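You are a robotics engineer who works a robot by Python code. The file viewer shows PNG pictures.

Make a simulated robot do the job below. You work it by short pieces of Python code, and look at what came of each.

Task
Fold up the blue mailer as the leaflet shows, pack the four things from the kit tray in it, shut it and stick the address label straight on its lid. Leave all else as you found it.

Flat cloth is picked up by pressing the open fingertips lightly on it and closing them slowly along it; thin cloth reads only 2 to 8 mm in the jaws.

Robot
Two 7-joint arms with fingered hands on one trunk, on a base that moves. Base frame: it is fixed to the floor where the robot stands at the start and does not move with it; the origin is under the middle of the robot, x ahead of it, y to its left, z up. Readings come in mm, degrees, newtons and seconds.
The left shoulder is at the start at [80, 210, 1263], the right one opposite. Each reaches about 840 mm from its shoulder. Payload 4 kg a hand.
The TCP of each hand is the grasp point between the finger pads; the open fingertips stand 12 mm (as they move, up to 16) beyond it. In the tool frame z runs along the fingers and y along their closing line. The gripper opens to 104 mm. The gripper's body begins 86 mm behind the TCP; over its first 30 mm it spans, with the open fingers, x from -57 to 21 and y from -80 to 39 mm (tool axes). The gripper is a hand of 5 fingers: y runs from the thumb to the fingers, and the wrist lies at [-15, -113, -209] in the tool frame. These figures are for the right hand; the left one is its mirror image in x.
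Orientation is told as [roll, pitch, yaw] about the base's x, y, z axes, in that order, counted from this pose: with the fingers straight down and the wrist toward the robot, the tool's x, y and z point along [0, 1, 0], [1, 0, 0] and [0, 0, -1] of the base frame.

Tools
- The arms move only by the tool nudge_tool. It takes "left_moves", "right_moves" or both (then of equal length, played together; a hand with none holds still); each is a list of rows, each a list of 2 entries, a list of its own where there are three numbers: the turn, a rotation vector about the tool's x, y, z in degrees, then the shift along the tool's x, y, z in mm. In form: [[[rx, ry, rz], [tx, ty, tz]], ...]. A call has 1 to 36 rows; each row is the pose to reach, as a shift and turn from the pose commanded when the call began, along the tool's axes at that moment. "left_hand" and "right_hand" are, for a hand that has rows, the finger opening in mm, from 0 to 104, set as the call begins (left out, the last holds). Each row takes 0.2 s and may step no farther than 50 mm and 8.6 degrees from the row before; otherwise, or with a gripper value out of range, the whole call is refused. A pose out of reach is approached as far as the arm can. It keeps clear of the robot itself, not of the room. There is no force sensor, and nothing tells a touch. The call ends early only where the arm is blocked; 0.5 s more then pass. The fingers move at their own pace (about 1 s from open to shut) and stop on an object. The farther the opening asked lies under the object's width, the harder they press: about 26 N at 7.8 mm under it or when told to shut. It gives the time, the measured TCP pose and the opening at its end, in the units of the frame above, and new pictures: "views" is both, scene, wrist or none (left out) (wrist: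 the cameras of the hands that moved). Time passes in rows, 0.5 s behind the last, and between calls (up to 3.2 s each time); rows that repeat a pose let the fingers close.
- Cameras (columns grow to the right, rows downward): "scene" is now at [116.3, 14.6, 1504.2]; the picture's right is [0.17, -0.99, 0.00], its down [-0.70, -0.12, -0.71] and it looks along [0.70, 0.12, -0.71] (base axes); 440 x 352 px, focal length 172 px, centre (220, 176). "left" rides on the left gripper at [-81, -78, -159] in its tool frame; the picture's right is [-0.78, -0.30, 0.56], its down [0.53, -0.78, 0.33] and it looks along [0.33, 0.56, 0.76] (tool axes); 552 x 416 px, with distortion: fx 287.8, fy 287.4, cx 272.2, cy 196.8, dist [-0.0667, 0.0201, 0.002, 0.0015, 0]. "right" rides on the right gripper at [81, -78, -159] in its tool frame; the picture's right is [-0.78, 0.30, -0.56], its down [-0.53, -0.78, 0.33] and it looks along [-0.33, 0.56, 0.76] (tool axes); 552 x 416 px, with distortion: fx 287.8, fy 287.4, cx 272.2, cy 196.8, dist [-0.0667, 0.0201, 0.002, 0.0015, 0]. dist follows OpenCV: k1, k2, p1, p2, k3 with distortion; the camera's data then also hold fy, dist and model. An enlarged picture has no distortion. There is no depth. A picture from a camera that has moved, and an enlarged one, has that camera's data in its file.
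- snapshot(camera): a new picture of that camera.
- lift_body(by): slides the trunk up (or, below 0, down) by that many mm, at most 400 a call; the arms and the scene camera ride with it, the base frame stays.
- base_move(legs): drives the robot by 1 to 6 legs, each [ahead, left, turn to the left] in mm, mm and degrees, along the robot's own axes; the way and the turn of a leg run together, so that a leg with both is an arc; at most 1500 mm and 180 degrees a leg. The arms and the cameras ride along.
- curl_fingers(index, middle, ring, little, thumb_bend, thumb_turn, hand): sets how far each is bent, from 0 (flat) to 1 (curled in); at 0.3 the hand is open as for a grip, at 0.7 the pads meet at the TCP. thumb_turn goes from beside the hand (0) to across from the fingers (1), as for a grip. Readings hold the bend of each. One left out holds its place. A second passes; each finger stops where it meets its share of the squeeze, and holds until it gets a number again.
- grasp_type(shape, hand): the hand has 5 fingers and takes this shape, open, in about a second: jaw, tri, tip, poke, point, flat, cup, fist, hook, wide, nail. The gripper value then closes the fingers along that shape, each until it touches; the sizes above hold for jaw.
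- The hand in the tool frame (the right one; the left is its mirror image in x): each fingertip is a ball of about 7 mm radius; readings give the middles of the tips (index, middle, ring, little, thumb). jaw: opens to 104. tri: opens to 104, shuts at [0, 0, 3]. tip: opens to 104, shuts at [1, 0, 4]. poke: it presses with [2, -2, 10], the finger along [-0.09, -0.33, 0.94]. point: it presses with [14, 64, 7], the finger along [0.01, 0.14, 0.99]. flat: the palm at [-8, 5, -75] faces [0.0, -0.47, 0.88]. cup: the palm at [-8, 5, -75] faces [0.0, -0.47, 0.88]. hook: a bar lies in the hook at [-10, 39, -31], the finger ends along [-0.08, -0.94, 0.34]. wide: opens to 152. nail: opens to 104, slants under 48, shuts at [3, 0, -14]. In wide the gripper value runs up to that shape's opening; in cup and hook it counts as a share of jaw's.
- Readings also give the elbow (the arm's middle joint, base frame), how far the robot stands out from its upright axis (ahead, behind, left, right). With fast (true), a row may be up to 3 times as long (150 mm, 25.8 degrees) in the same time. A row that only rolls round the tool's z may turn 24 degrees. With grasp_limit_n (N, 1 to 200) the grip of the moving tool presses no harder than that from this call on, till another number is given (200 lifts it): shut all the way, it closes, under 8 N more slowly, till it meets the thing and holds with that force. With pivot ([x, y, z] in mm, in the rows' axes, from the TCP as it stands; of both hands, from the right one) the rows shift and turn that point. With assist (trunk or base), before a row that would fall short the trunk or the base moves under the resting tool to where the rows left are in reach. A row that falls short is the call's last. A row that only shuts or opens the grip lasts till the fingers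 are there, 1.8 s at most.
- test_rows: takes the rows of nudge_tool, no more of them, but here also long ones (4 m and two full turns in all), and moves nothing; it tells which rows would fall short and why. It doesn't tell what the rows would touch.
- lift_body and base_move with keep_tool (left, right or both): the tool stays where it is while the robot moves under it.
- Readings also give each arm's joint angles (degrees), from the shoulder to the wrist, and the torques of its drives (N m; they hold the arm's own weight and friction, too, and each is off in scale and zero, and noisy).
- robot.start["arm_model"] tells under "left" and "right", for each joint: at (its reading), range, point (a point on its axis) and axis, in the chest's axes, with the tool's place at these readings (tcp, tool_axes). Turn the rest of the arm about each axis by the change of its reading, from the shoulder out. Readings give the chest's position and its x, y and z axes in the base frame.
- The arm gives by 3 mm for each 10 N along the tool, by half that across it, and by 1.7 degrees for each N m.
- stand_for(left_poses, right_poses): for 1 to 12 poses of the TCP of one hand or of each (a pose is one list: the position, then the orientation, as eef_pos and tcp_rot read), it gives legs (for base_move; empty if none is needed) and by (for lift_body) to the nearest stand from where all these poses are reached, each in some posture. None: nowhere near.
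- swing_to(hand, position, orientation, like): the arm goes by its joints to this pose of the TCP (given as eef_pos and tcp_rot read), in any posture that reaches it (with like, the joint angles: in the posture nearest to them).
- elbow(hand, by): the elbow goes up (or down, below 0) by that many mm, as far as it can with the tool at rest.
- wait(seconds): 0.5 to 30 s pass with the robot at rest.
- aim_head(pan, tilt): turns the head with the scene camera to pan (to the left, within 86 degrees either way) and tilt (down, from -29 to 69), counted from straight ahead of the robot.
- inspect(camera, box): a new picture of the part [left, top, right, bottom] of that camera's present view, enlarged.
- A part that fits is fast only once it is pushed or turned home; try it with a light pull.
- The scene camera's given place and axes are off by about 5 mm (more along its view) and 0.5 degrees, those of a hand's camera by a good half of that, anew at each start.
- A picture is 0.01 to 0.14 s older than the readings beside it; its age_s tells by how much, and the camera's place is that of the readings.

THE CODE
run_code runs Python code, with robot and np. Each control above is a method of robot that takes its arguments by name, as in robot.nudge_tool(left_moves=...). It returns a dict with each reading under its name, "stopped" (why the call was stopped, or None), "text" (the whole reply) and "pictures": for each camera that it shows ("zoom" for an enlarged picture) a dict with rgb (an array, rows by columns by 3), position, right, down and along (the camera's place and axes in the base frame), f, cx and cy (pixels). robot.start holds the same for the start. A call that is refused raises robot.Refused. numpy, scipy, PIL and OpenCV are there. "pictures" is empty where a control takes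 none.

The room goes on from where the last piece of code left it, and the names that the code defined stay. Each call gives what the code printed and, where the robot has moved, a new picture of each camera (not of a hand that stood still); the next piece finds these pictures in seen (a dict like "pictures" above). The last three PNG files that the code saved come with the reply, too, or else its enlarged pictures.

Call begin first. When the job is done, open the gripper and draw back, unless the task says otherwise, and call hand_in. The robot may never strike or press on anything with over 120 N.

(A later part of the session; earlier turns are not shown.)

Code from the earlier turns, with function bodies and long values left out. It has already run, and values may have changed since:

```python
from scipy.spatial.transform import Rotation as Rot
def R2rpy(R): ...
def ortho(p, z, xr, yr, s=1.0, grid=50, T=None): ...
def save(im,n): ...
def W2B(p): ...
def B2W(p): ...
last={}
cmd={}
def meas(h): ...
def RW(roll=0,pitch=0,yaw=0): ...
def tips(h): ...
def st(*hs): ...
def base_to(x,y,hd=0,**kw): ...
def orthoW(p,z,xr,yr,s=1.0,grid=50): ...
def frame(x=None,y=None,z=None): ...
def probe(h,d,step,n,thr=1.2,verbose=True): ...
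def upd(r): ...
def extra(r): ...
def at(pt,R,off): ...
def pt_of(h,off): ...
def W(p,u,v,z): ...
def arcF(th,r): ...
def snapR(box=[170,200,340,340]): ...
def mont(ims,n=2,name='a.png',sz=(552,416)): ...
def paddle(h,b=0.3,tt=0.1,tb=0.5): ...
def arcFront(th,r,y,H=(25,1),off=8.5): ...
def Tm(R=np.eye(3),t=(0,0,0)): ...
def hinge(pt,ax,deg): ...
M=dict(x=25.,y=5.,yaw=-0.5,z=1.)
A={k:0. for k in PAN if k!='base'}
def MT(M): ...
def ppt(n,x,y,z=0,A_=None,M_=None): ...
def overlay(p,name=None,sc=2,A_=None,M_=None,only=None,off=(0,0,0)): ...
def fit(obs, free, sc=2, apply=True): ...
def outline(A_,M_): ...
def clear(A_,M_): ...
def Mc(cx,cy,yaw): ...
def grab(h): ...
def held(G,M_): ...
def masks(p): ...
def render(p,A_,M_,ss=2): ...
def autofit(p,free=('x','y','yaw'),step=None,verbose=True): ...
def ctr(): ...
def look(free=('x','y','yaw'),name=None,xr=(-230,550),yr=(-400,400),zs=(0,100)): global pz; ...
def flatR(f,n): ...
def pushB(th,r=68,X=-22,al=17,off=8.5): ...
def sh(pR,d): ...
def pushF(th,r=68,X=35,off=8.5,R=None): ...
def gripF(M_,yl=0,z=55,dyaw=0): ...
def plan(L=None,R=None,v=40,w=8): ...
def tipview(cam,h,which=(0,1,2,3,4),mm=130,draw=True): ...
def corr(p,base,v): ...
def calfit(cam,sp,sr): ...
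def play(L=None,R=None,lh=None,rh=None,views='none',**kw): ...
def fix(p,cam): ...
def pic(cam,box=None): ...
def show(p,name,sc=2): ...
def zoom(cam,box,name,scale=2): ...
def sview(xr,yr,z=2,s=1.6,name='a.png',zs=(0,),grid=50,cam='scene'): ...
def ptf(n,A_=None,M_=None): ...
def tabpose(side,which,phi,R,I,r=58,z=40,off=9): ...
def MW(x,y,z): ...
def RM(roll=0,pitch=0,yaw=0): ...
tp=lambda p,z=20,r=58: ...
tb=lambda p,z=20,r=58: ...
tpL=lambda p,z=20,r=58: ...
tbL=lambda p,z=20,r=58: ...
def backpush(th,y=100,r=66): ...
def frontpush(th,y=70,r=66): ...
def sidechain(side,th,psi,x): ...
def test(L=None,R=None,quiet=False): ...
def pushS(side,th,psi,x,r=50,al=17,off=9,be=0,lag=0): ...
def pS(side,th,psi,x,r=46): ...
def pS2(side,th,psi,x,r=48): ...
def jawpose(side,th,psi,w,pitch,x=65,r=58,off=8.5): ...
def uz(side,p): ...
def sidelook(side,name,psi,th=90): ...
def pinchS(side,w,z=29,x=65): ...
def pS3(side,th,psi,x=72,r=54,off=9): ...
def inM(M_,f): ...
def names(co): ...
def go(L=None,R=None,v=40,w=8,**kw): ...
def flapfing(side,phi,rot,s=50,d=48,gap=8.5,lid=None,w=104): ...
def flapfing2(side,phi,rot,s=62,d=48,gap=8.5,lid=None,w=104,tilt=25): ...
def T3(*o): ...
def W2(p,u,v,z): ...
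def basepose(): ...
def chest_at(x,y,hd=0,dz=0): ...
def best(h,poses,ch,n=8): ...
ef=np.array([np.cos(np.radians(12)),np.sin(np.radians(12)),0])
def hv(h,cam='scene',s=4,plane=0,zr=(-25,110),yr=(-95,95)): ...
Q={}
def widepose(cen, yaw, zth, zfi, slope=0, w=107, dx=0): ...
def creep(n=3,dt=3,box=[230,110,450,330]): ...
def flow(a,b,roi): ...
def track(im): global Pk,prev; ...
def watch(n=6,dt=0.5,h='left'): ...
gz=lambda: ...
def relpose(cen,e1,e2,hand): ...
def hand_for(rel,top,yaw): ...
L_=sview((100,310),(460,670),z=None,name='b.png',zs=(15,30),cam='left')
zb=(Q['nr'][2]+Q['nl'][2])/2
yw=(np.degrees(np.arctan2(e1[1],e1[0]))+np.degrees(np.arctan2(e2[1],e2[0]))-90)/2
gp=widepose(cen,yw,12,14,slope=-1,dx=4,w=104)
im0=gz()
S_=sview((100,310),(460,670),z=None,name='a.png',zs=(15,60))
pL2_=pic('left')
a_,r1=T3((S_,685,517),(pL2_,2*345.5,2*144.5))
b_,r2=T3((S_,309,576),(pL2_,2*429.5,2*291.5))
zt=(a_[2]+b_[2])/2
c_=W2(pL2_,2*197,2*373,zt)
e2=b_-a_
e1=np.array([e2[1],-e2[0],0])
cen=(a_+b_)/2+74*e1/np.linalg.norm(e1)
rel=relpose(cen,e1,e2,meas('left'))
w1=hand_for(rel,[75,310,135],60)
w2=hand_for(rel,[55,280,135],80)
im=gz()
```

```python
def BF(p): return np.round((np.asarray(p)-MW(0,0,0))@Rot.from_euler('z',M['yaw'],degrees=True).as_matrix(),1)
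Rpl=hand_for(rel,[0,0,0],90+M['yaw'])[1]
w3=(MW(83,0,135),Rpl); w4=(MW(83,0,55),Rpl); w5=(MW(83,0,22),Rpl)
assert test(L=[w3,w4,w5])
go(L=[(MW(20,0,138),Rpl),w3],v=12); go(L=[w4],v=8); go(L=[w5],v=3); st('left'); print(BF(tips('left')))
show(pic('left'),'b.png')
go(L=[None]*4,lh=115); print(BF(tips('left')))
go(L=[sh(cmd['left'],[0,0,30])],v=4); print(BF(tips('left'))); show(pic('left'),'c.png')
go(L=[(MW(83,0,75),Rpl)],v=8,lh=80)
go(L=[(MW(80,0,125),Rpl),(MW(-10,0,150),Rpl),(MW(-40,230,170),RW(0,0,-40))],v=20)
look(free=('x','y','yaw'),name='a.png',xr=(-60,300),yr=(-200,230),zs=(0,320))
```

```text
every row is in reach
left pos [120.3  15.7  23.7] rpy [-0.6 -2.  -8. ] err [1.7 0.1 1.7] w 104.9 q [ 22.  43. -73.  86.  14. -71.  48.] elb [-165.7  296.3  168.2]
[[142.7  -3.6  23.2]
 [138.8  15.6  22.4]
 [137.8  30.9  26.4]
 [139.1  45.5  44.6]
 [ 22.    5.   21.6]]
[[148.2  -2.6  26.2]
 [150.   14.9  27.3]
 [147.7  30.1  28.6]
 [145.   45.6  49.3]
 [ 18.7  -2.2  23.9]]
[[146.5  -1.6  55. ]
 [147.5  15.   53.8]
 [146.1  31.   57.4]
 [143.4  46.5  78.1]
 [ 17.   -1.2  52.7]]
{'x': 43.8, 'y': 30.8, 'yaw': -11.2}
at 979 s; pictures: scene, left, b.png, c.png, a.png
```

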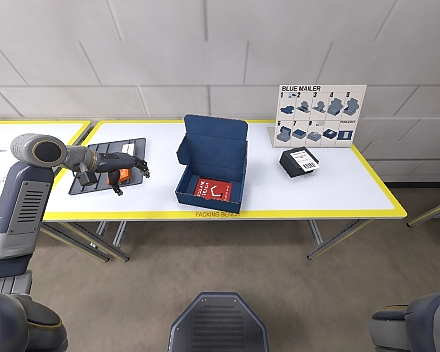

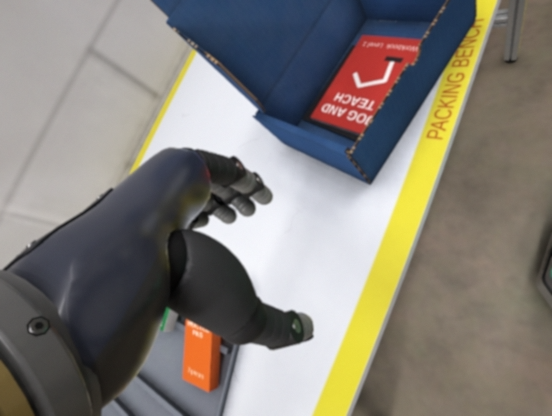

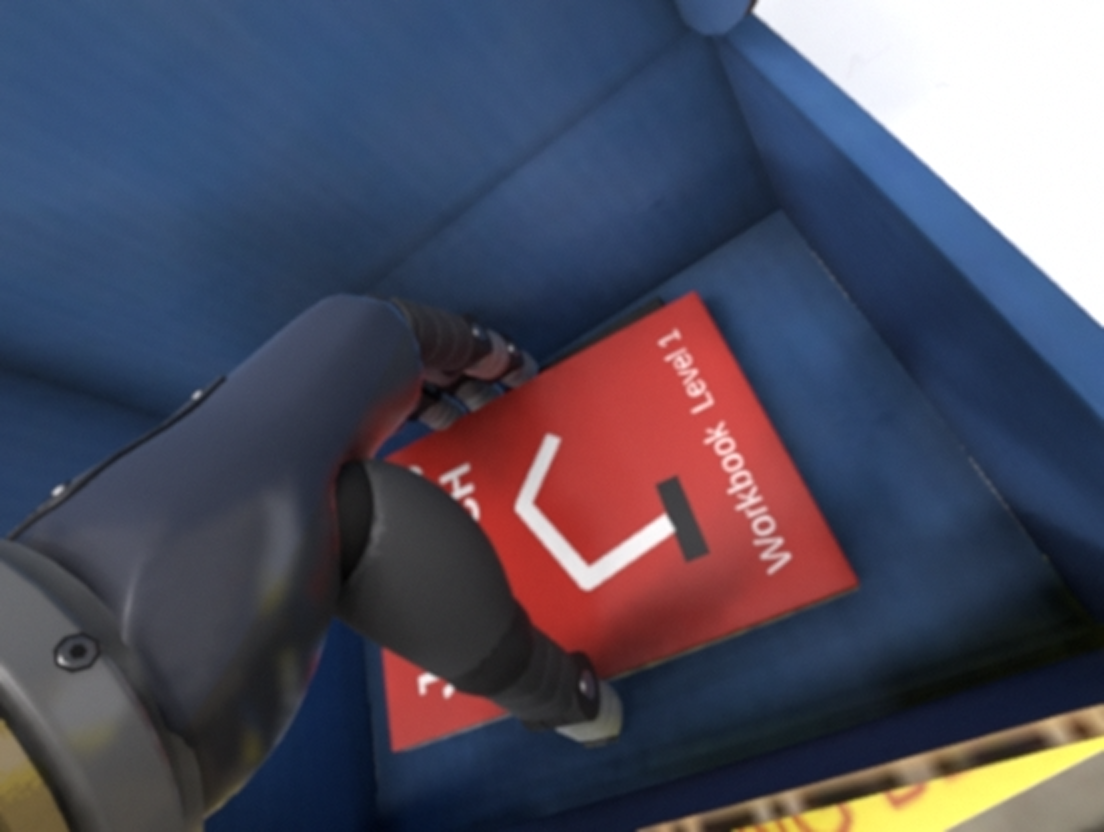

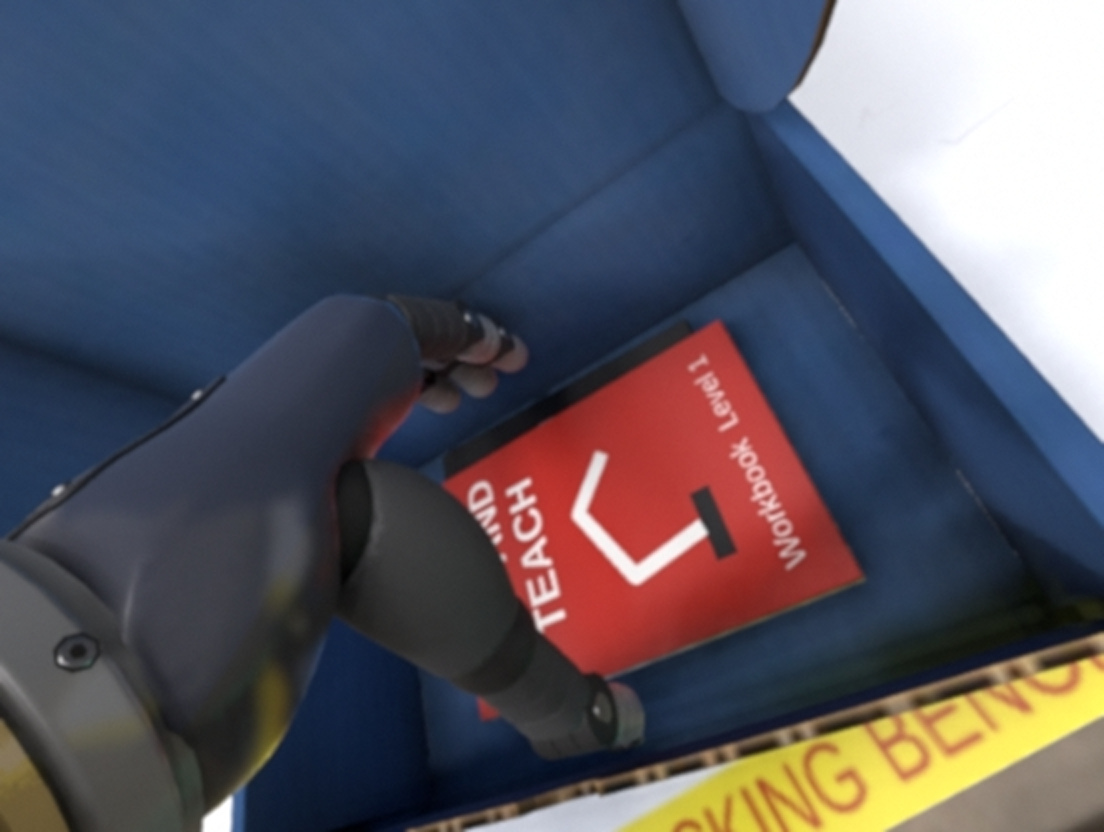

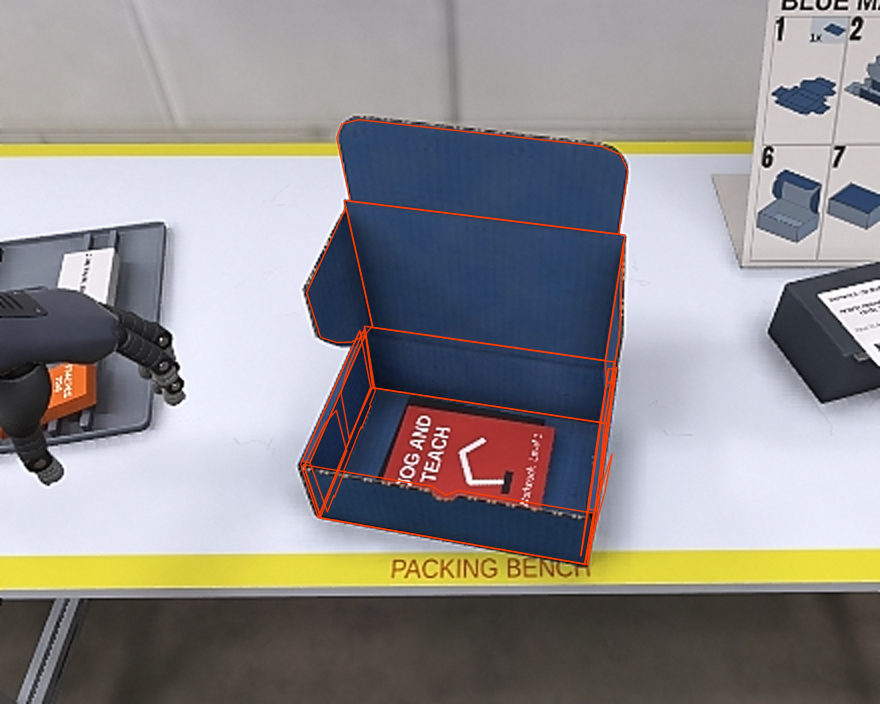

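```python
upd(robot.grasp_type(shape='jaw',hand='left')); go(L=[None]*2,lh=78)
base_to(-275,300)
w1=(np.array([337,445,110.]),RW(0,0,-78))
assert test(L=[w1,sh(w1,[0,0,-88])])
go(L=[w1],v=25); st('left')
S_=sview((130,430),(350,520),z=None,name='a.png',zs=(15,35))
L_=sview((130,430),(350,520),z=None,name='b.png',zs=(15,35),cam='left')
```

```text
base [-276.1  300. ] -0.20000000000000284 None
every row is in reach
left pos [337.5 442.6 109.7] rpy [  0.1   0.2 -78.1] err [ 0.5 -2.4 -0.3] w 79.1 q [ 26.  68. -56.  48.  84. -82. -65.] elb [ 42.8 640.7 264.3]
at 987 s; pictures: scene, right, left, a.png, b.png
```

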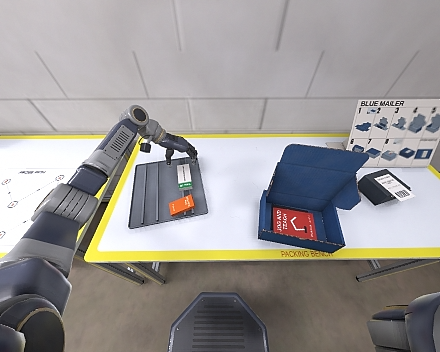

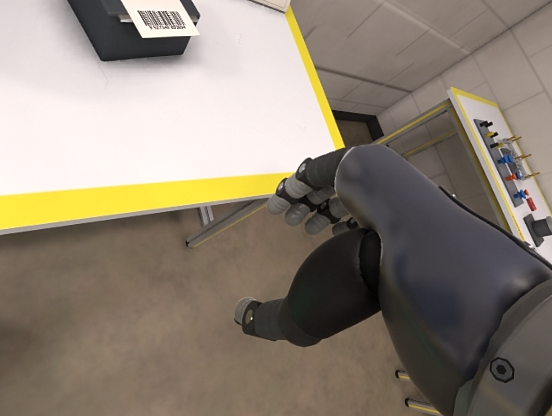

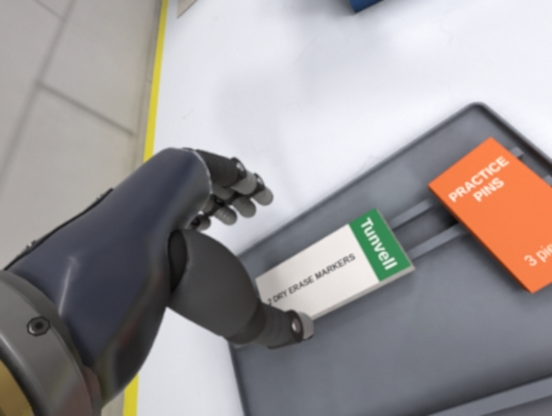

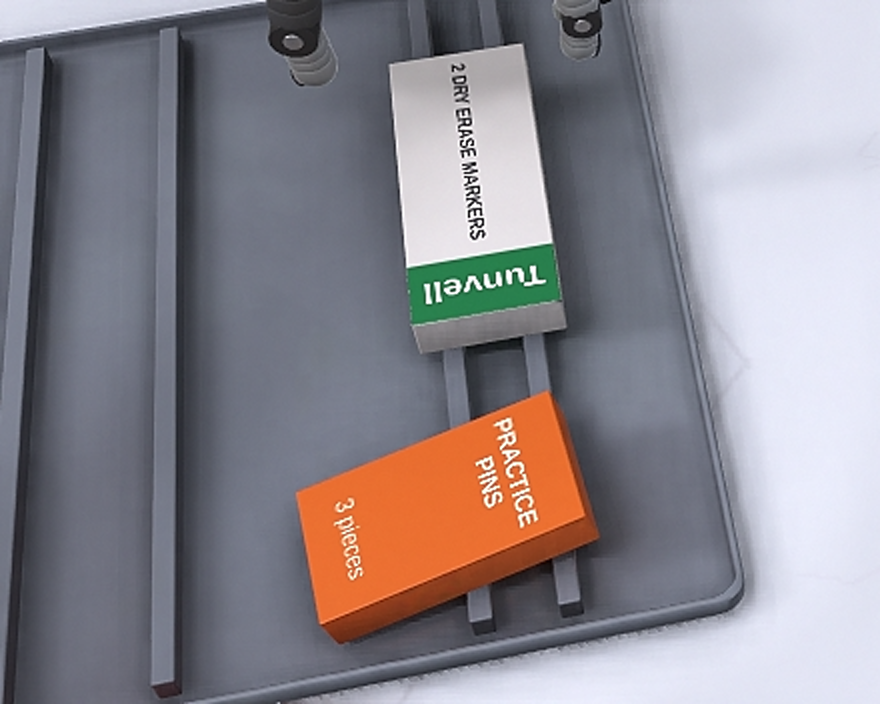

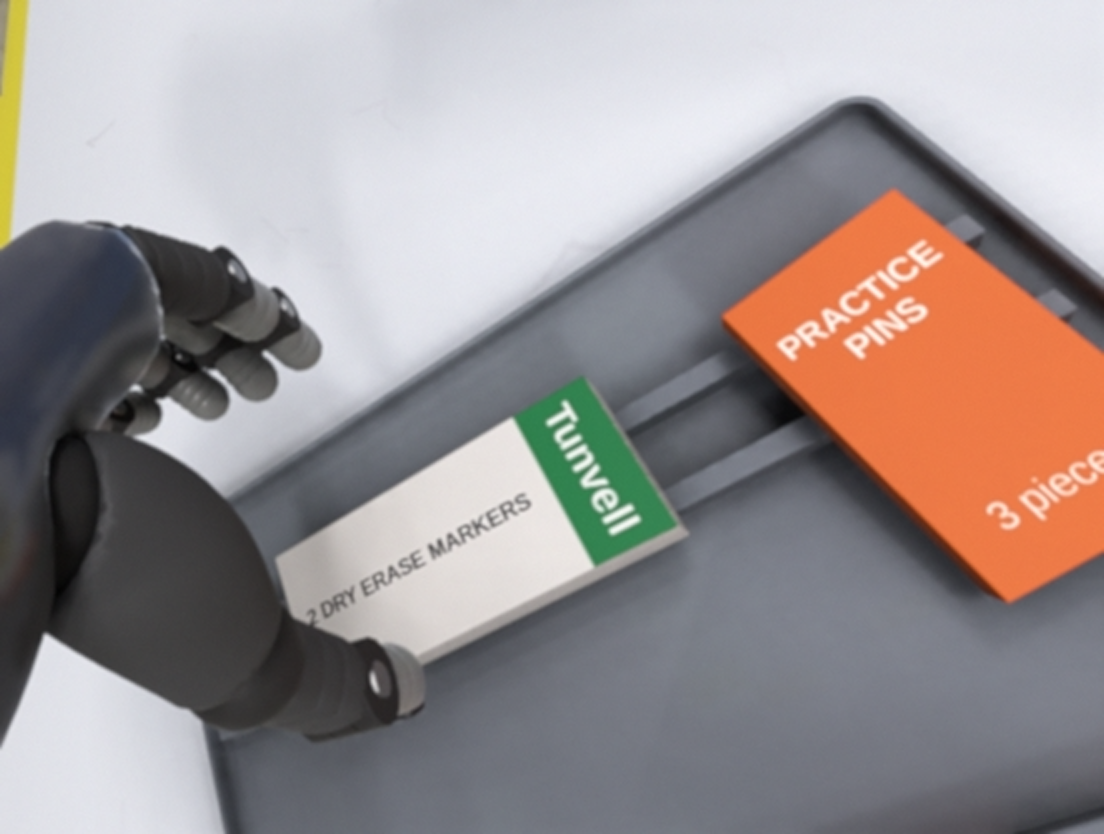

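```python
for k,o in {'nr':[(S_,561,301),(L_,582,376)],'nl':[(S_,412,325),(L_,677,523)],'fr':[(S_,523,44),(L_,277,556)],'pfl':[(S_,297,493),(L_,1010,604)],'pfr':[(S_,549,391),(L_,722,318)],'pnr':[(S_,586,516),(L_,894,188)]}.items():
    Q[k],res_=T3(*o); print(k,Q[k],res_)
cen=(Q['nl']+Q['fr'])/2; e1=Q['fr']-Q['nr']; e2=Q['nl']-Q['nr']; e1[2]=0;e2[2]=0
yw=np.degrees(np.arctan2(e1[1],e1[0])); print(cen,yw,np.linalg.norm(e1),np.linalg.norm(e2))
Qp={k:Q[k].copy() for k in ('pfl','pfr','pnr')}
gp=(np.array([cen[0],cen[1],24.])-3*ef,RW(0,0,yw-90))
go(L=[sh(gp,[0,0,35])],v=12,lh=72); go(L=[gp,None],v=4); st('left'); print(tips('left'))
upd(robot.curl_fingers(hand='left',index=0.58,middle=0.58,ring=0.58,little=0.42,thumb_bend=0.6,thumb_turn=1.0)); upd(robot.wait(seconds=0.5))
st('left'); print(tips('left'),last['left_bend']); hg=meas('left'); rel=relpose(cen,e1,e2,hg)
go(L=[sh(cmd['left'],[0,0,25]),None],v=4); st('left')
im0=gz(); upd(robot.wait(seconds=2)); im=gz(); save(np.hstack([im0,im]),'b.png')
S_=sview((230,430),(350,540),z=None,name='a.png',zs=(15,80))
```

```text
nr [280.1 404.3  29.5] [0.3, 0.3]
nl [268.  457.6  31.1] [0.3, 0.3]
fr [410.7 433.   31.9] [0.1, 0.1]
pfl [204.6 491.8  17.4] [0.5, 0.5]
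pfr [235.6 403.7  35.2] [0.1, 0.1]
pnr [183.4 385.6  37.4] [0.1, 0.1]
[339.4 445.3  31.5] 12.393162982229418 133.7432962509617 54.67868319615777
left pos [336.6 444.5  25.3] rpy [  0.2   0.4 -77.5] err [ 0.2 -0.1  1.3] w 73.6 q [ 25.  61. -57.  42.  82. -74. -73.] elb [ 32.8 626.5 231.5]
[[340.3 400.8  21.3]
 [356.6 405.7  20.7]
 [372.4 408.1  25.7]
 [387.9 412.5  37.7]
 [327.  486.2  21.8]]
left pos [335.6 443.6  26.3] rpy [  0.2   0.4 -77.4] err [-0.8 -1.   2.3] w 49.4 q [ 25.  61. -57.  42.  82. -74. -73.] elb [ 31.3 627.1 234. ]
[[337.  411.5  21.7]
 [353.3 415.7  21.1]
 [368.8 420.4  25.6]
 [385.6 412.   38.1]
 [329.4 475.7  21.1]] [0.51, 0.51, 0.53, 0.44, 0.57, 1.0]
left pos [336.7 444.3  49.7] rpy [  0.2   0.4 -77.5] err [ 0.2 -0.3  0.7] w 49.4 q [ 26.  62. -57.  45.  82. -77. -70.] elb [ 33.1 632.5 242.3]
at 996 s; pictures: scene, left, b.png, a.png
```

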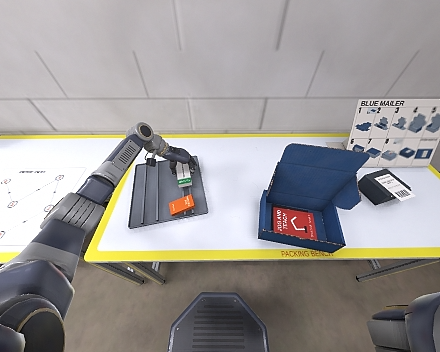

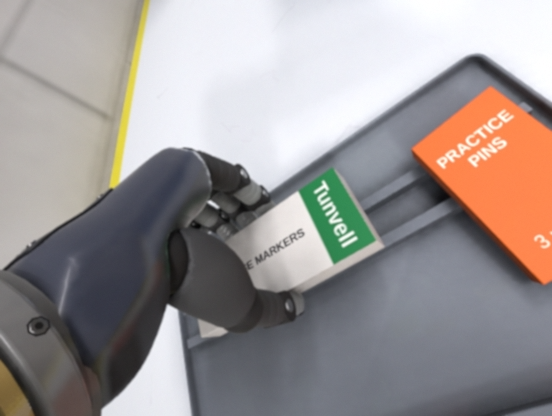

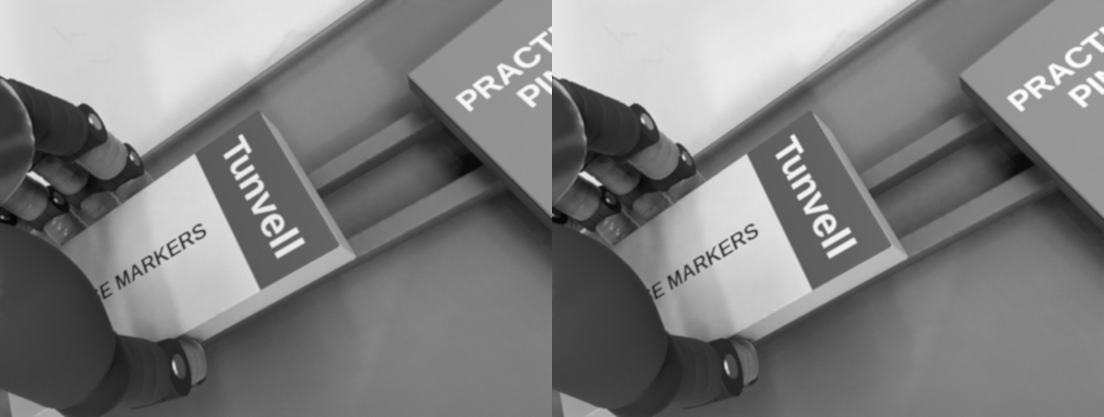

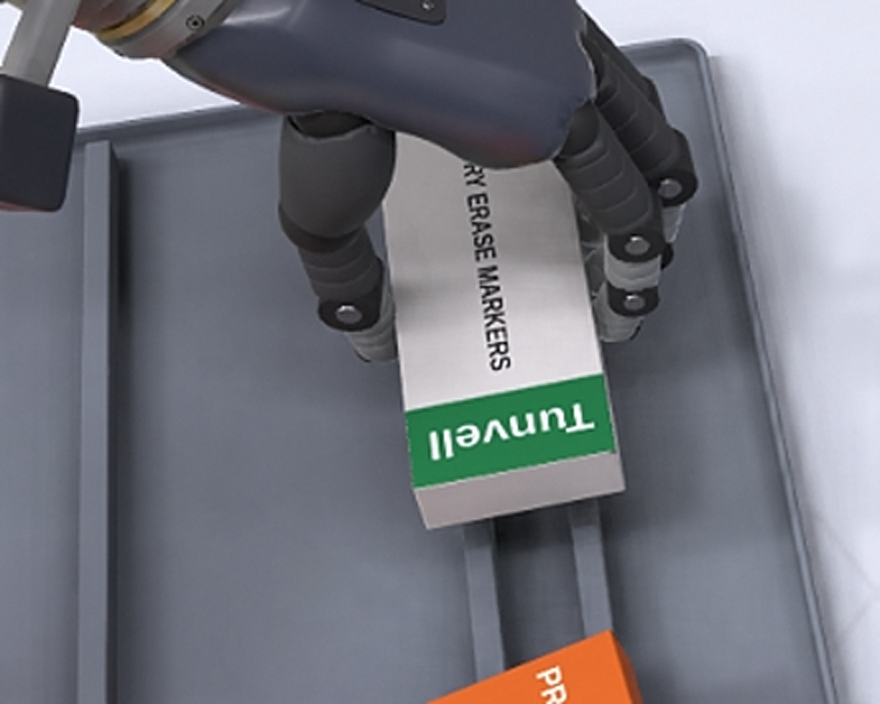

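```python
go(L=[sh(cmd['left'],[0,0,30])],v=10)
go(L=[hand_for(rel,[230,420,90],35)],v=20,w=4)
base_to(-425,200)
w1=hand_for(rel,[70,300,140],60); w2=hand_for(rel,[55,250,140],80)
assert test(L=[w1,w2])
go(L=[w1,w2],v=20,w=5)
base_to(-430,-10); st('left')
look(free=('x','y','yaw'),name=None,xr=(-60,300),yr=(-200,230),zs=(0,320))
yb=90+M['yaw']
ws=[hand_for(rel,MW(30,0,140),yb),hand_for(rel,MW(103,0,130),yb),hand_for(rel,MW(106,0,60),yb),hand_for(rel,MW(106,0,38),yb)]
assert test(L=ws)
go(L=ws[:3],v=14); go(L=ws[3:],v=3); st('left'); print(BF(tips('left')))
show(pic('left'),'b.png')
go(L=[None]*4,lh=64); print(BF(tips('left')))
go(L=[sh(cmd['left'],[0,0,30])],v=4); show(pic('left'),'c.png')
Rpl=cmd['left'][1]
go(L=[(MW(100,0,125),Rpl),(MW(-10,0,150),Rpl),(MW(-40,230,170),RW(0,0,-40))],v=20)
look(free=('x','y','yaw','F'),name='a.png',xr=(-60,300),yr=(-200,230),zs=(0,320))
```

```text
base [-432.2  194.3] -1.1000000000000014 None
every row is in reach
base [-425.7   -8.6] 0.3999999999999986 None
left pos [ 57.1  51.1 135.1] rpy [ 0.1  0.5 -8.6] err [0. 0. 0.] w 49.4 q [ 26.  49. -66. 108.  24. -95.  44.] elb [-156.9  315.2  188.7]
{'x': 44.0, 'y': 31.8, 'yaw': -11.7}
every row is in reach
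left pos [147.8   5.   33.1] rpy [  0.1   0.3 -11.4] err [ 0.1 -1.3  0.3] w 49.4 q [ 15.  48. -66.  78.  20. -70.  40.] elb [-143.7  275.2  182.6]
[[138.8 -10.8  28.5]
 [136.8   7.7  28. ]
 [136.9  22.2  32.4]
 [151.1  38.   46. ]
 [ 74.1  -3.6  28.4]]
[[145.9  -9.8  29. ]
 [149.6   6.4  30.5]
 [147.   23.   33.5]
 [149.5  38.2  46.6]
 [ 67.7  -4.5  30.5]]
{'x': 67.2, 'y': 35.8, 'yaw': -15.3, 'F': 83.3}
at 1020 s; pictures: scene, right, left, b.png, c.png, a.png
```

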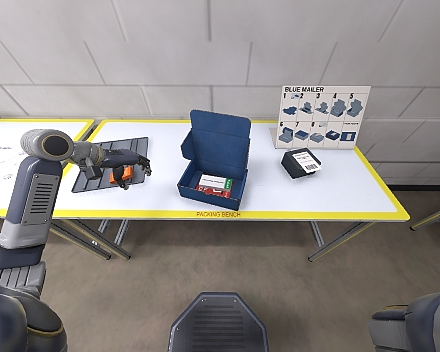

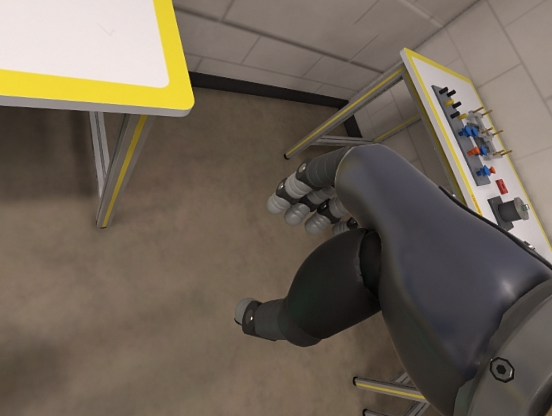

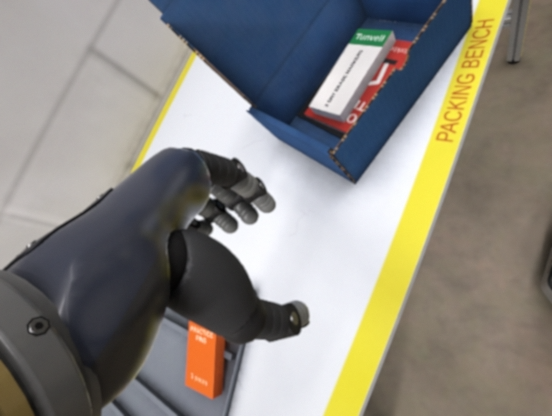

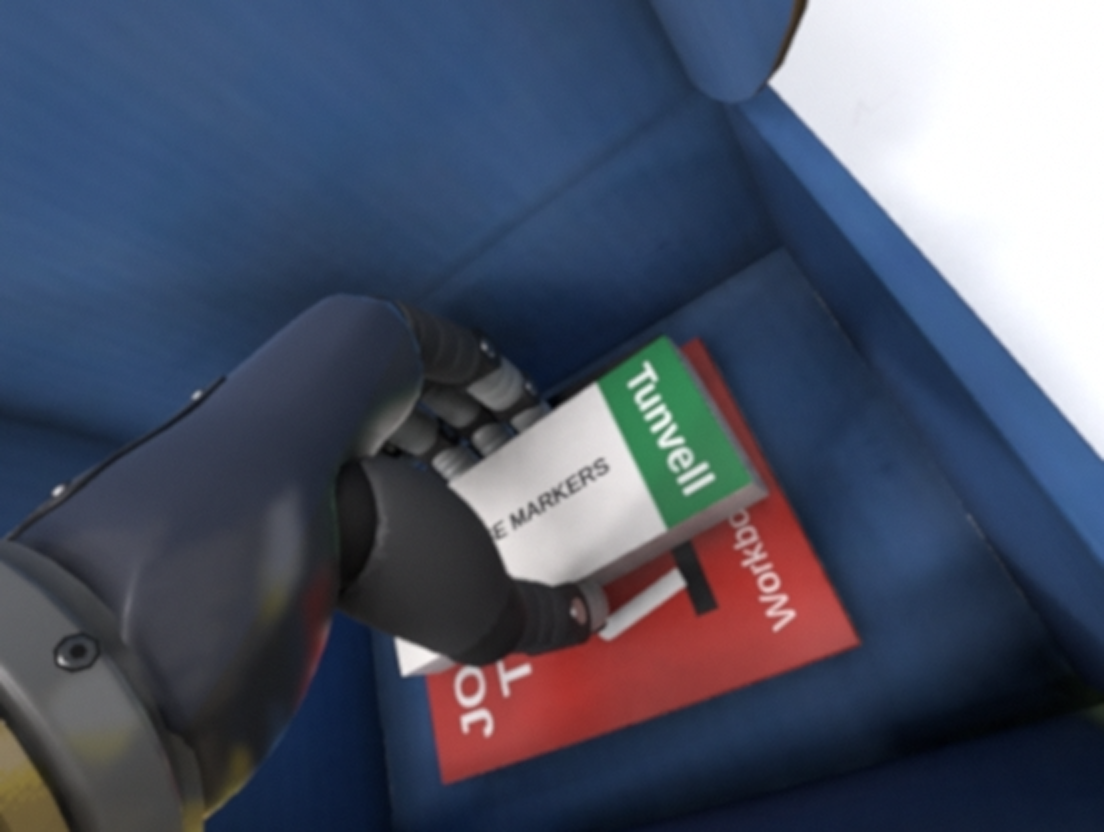

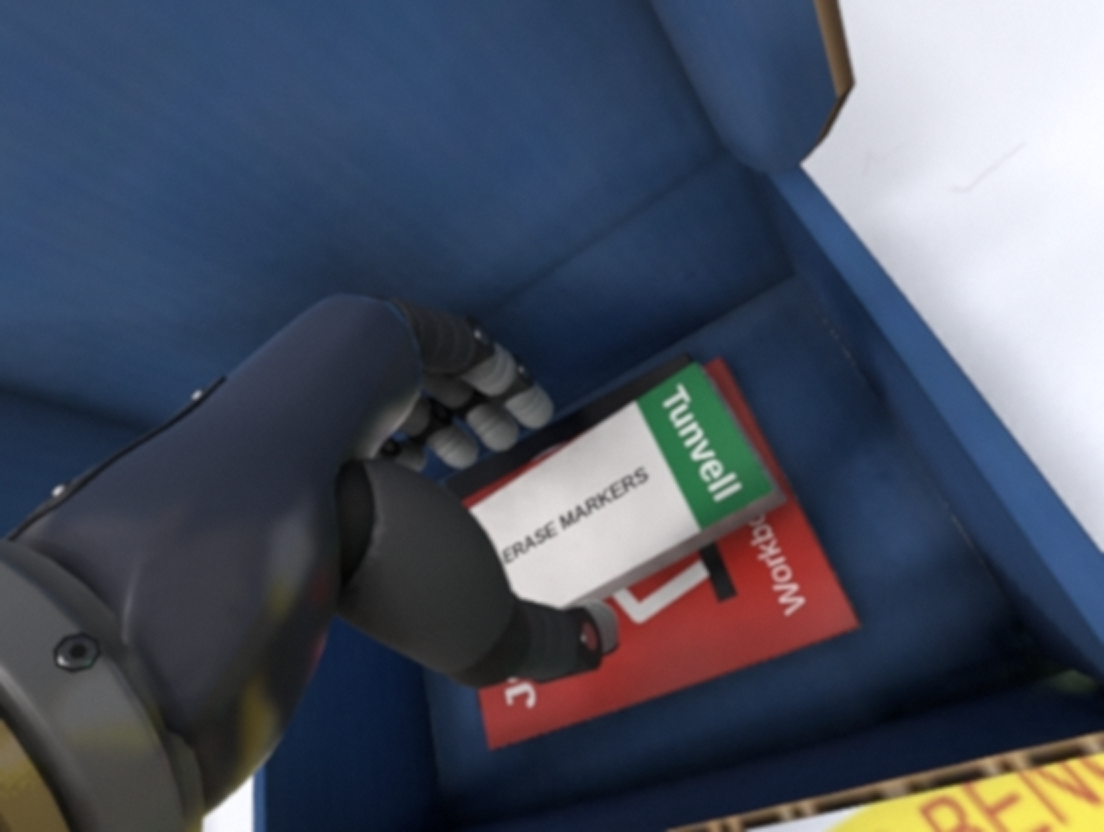

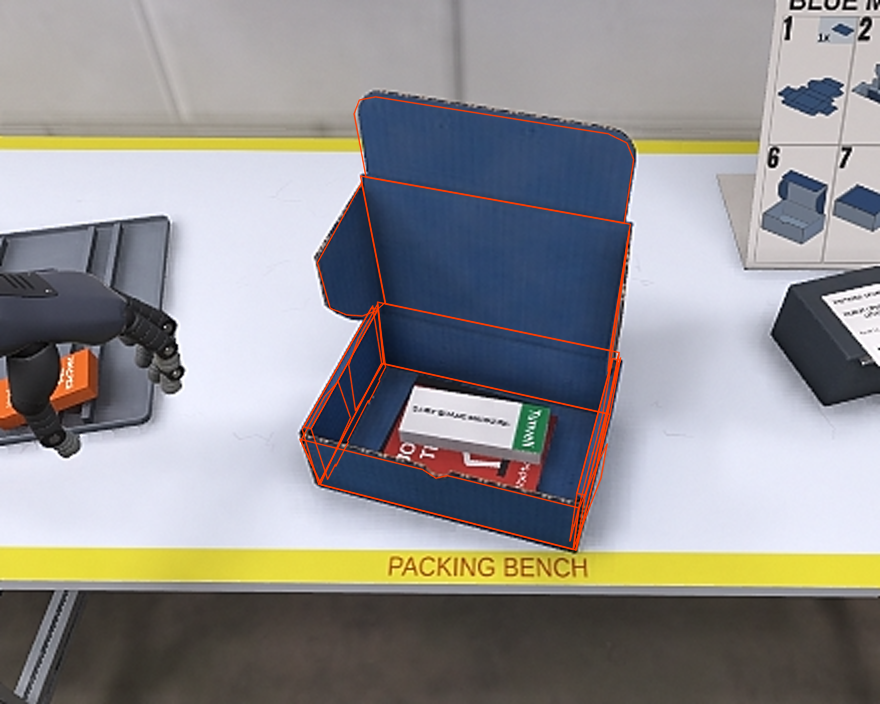

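```python
base_to(-400,300)
e1=Qp['pfl']-Qp['pfr']; e2=Qp['pnr']-Qp['pfr']; e2[2]=0
cen=(Qp['pfl']+Qp['pnr'])/2; Ri=frame(x=e1,y=e2); print(cen,Ri)
Rg=frame(x=e1,y=-e2); print(R2rpy(Rg))
gp=(cen-Ri[:,2]*2.0+Ri[:,0]*(-2),Rg)
w1=sh(gp,[0,0,60])
assert test(L=[w1,gp])
go(L=[w1],v=25,lh=72); go(L=[sh(gp,[0,0,22])],v=10); st('left')
pL2_=pic('left'); save(orthoW(pL2_,27.5,(120,270),(360,520),4,20),'b.png')
S_=sview((120,270),(360,520),z=None,name='a.png',zs=(15,80))
```

```text
base [-400.7  293.1] 0.19999999999999574 None
[194.  438.7  27.4] [[-0.3 -0.9 -0.1]
 [ 0.9 -0.3  0.2]
 [-0.2  0.   1. ]]
[-10.8   0.   19.4]
every row is in reach
left pos [197.9 437.5  47.6] rpy [-10.8   0.   19.1] err [ 3.1  1.1 -0.2] w 70.9 q [ 29.  41. -59.  84.  12. -74.  55.] elb [-163.1  613.   161.9]
at 1025 s; pictures: scene, right, left, b.png, a.png
```

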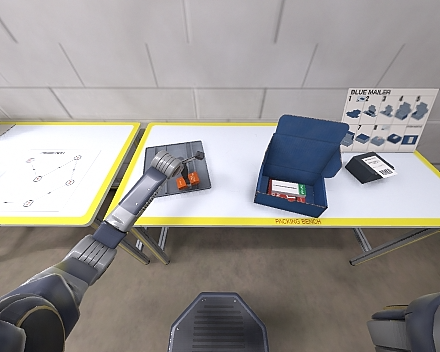

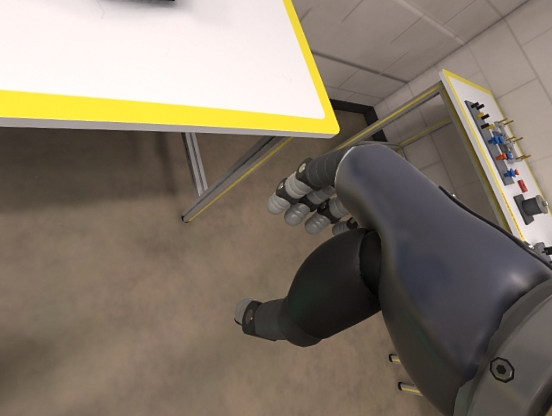

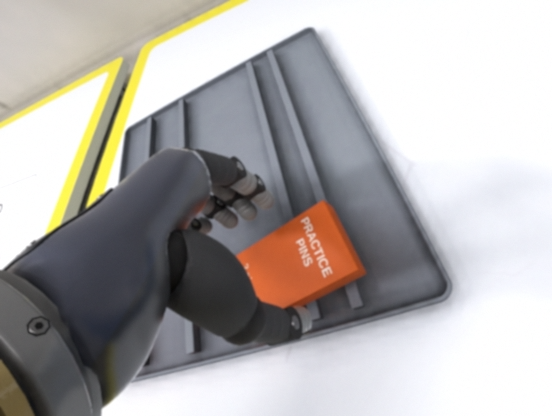

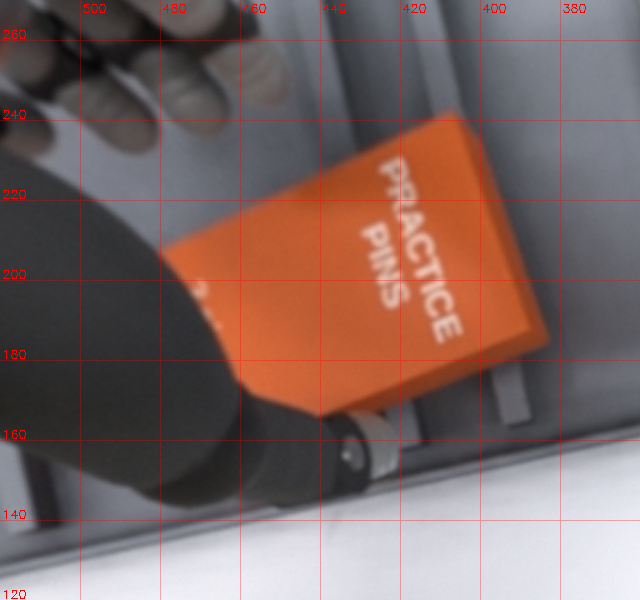

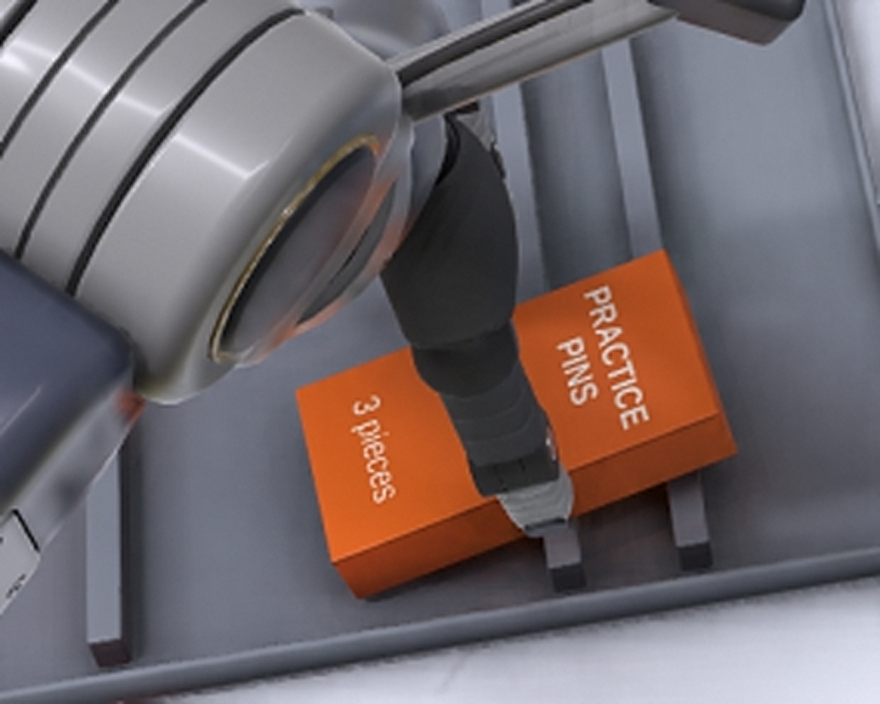

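```python
go(L=[sh(gp,[-1.5,-0.5,-1.5]),None],v=4); st('left'); print(tips('left'))
upd(robot.curl_fingers(hand='left',index=0.58,middle=0.58,ring=0.58,little=0.42,thumb_bend=0.6,thumb_turn=1.0)); upd(robot.wait(seconds=0.5))
st('left'); print(tips('left'),last['left_bend']); hg=meas('left'); rel=relpose(cen,e1,e2,hg)
go(L=[sh(cmd['left'],[0,0,30]),None],v=4); st('left')
im0=gz(); upd(robot.wait(seconds=2)); im=gz(); save(np.hstack([im0,im]),'b.png')
S_=sview((120,270),(360,520),z=None,name='a.png',zs=(15,80)); print(rel)
```

```text
left pos [195.8 438.4  24. ] rpy [-10.8   0.   19.1] err [ 2.5  2.4 -0.3] w 70.9 q [ 29.  38. -59.  82.  10. -70.  55.] elb [-175.2  612.3  149.9]
[[238.3 446.9  20.5]
 [232.3 462.   19.1]
 [229.3 477.9  18.4]
 [222.3 493.4  29. ]
 [153.8 423.3  21.5]]
left pos [195.9 436.3  26.5] rpy [-10.9   0.1  19.3] err [2.6 0.3 2.2] w 49.7 q [ 29.  39. -59.  82.  11. -71.  56.] elb [-174.4  611.7  151.1]
[[229.1 440.9  23.2]
 [224.2 457.3  19.7]
 [217.2 473.4  19.7]
 [221.2 491.8  30.3]
 [165.7 427.6  21.1]] [0.5, 0.49, 0.5, 0.44, 0.36, 1.0]
left pos [194.5 439.3  54.7] rpy [-10.8   0.1  19.3] err [1.2 3.3 0.4] w 49.7 q [ 29.  41. -57.  85.  12. -75.  55.] elb [-166.3  612.8  162.8]
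(array([ 2.7, -1. , -1.4]), array([[ 1., -0., -0.],
       [-0., -1., -0.],
       [-0.,  0., -1.]]))
at 1032 s; pictures: scene, left, b.png, a.png
```

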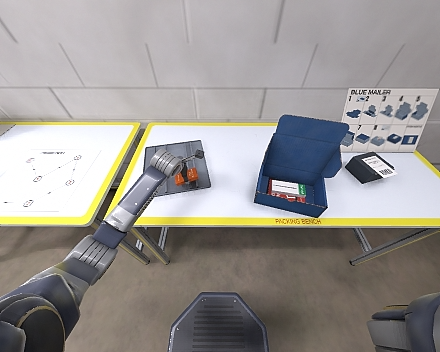

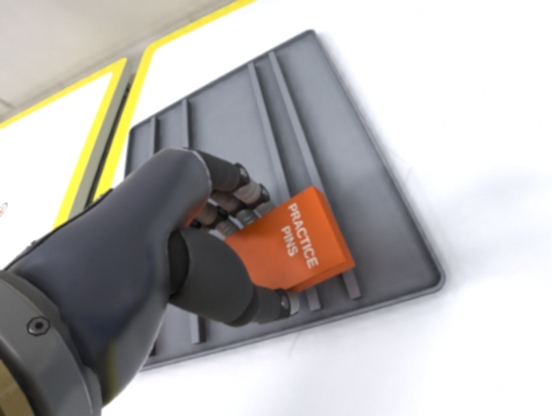

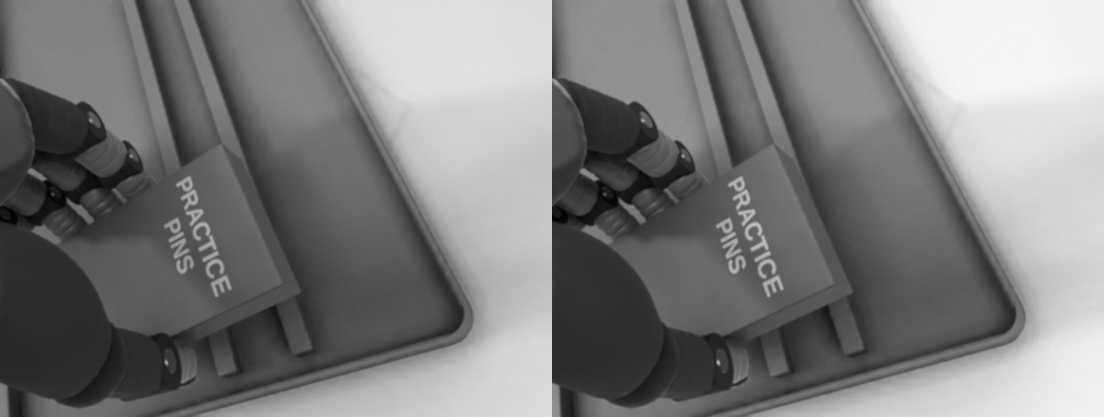

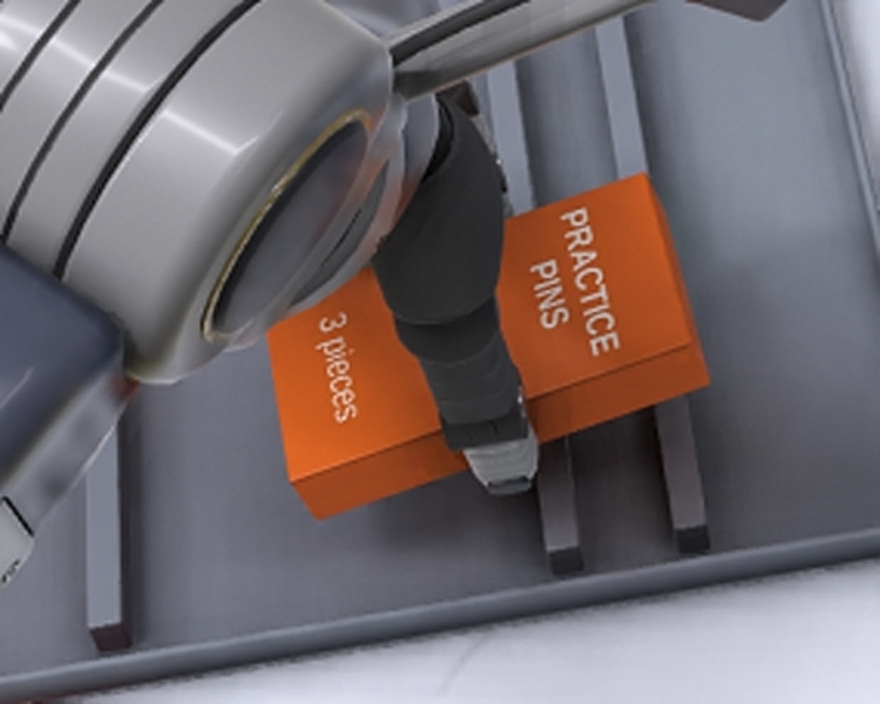

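```python
go(L=[hand_for(rel,[130,430,100],80)],v=20,w=4)
base_to(-410,140)
go(L=[hand_for(rel,[70,290,140],75)],v=20,w=4)
base_to(-410,0,keep_tool='left'); st('left')
look(free=('x','y','yaw','lid','F'),name='b.png',xr=(-30,300),yr=(-200,230),zs=(0,320))
def boxortho(p,z,name=None,xr=(-20,180),yr=(-135,135),s=3.2):
    T=lambda q: W2B(np.array([MW(a,b,z) for a,b in q[:1]])*0+ (MW(0,0,z)+q[:,:1]*(MW(1,0,z)-MW(0,0,z))+q[:,1:2]*(MW(0,1,z)-MW(0,0,z))))
    im=ortho(p,0,xr,yr,s,20,lambda q:T(q[:,:2]))
    if name: save(im,name)
    return im
S_=sview((30,260),(-130,170),z=None,name=None,zs=(0,90)); boxortho(S_,37,'a.png');
```

```text
base [-410.1  141.3] 0.3999999999999986 None
base [-407.9    0.3] 0.3999999999999986 None
left pos [ 71.  284.5 136.8] rpy [ -0.1   0.2 -15.1] err [0. 0. 0.] w 49.7 q [ 66.  44. -59. 107.  46. -87.  -1.] elb [-266.1  399.8  167.8]
{'x': 64.0, 'y': 34.6, 'yaw': -14.9, 'lid': 7.4, 'F': 94.5}
at 1041 s; pictures: scene, right, left, b.png, a.png
```

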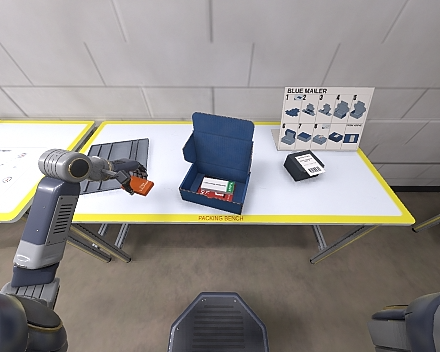

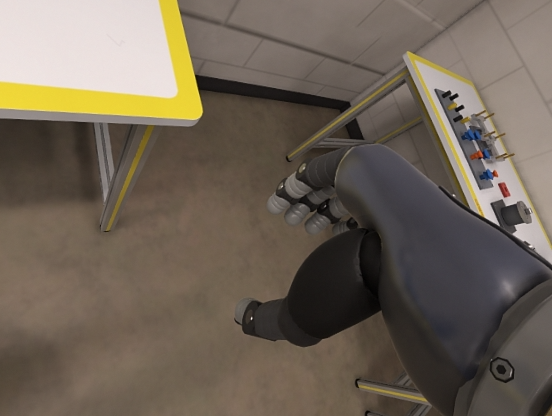

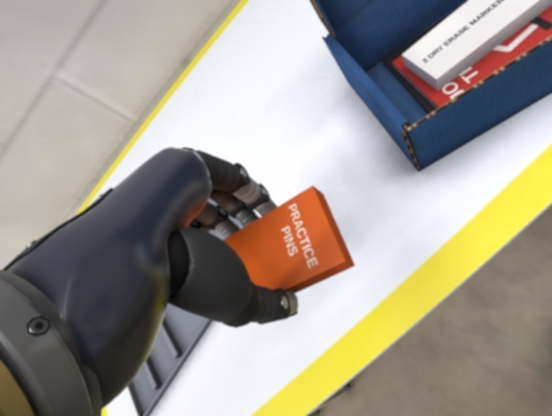

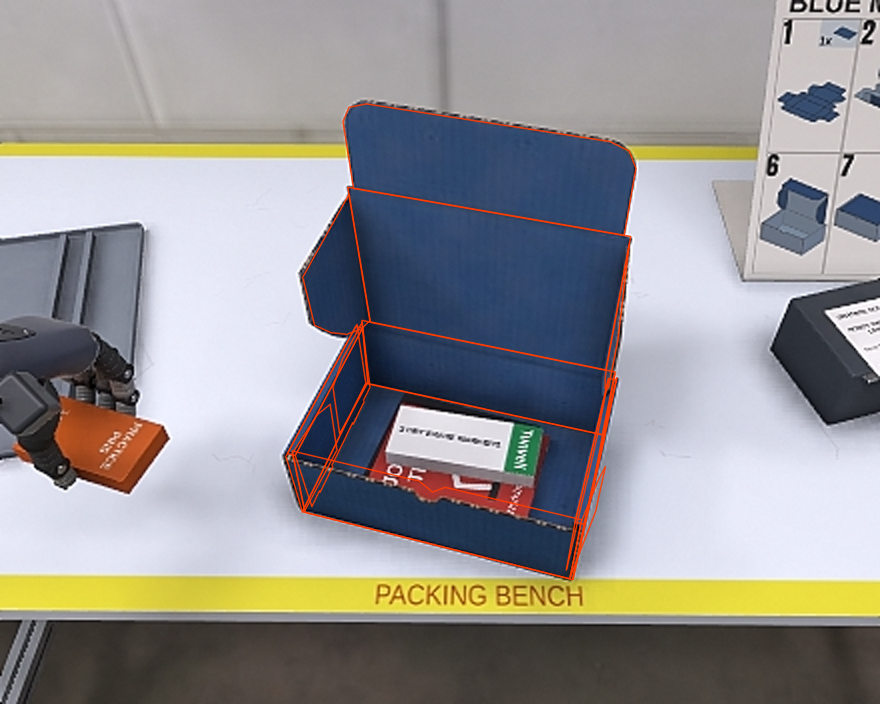

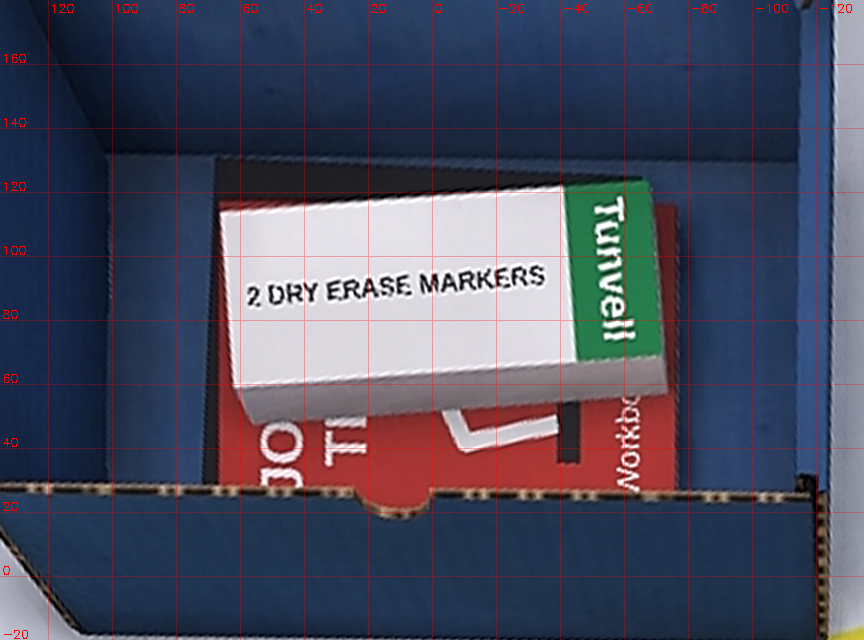

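```python
A['F']=87
yb=90+M['yaw']+3.5
ws=[hand_for(rel,MW(0,150,150),yb),hand_for(rel,MW(10,0,150),yb),hand_for(rel,MW(90,-3,130),yb),hand_for(rel,MW(91,-3,72),yb),hand_for(rel,MW(91,-3,54),yb)]
assert test(L=ws)
go(L=ws[:4],v=18); go(L=ws[4:],v=3); st('left'); print(BF(tips('left')))
show(pic('left'),'b.png')
go(L=[None]*4,lh=68)
go(L=[sh(cmd['left'],[0,0,30])],v=5); show(pic('left'),'c.png')
Rpl=cmd['left'][1]
go(L=[(MW(88,0,125),Rpl),(MW(-10,0,150),Rpl),(MW(-60,230,170),RW(0,0,-40))],v=20)
look(free=('x','y','yaw','lid'),name='a.png',xr=(-30,300),yr=(-200,230),zs=(0,320))
```

```text
every row is in reach
left pos [151.4   4.2  52. ] rpy [ -0.1   0.1 -11.4] err [-0.3 -1.3 -0.6] w 49.7 q [ 14.  48. -65.  81.  20. -74.  42.] elb [-127.4  279.9  182.4]
[[124.4 -10.7  48.3]
 [125.1   6.7  47.3]
 [124.9  24.   50.6]
 [133.8  38.8  64.4]
 [ 60.6  -2.9  47.4]]
{'x': 64.7, 'y': 35.9, 'yaw': -15.4, 'lid': 7.2}
at 1056 s; pictures: scene, left, b.png, c.png, a.png
```

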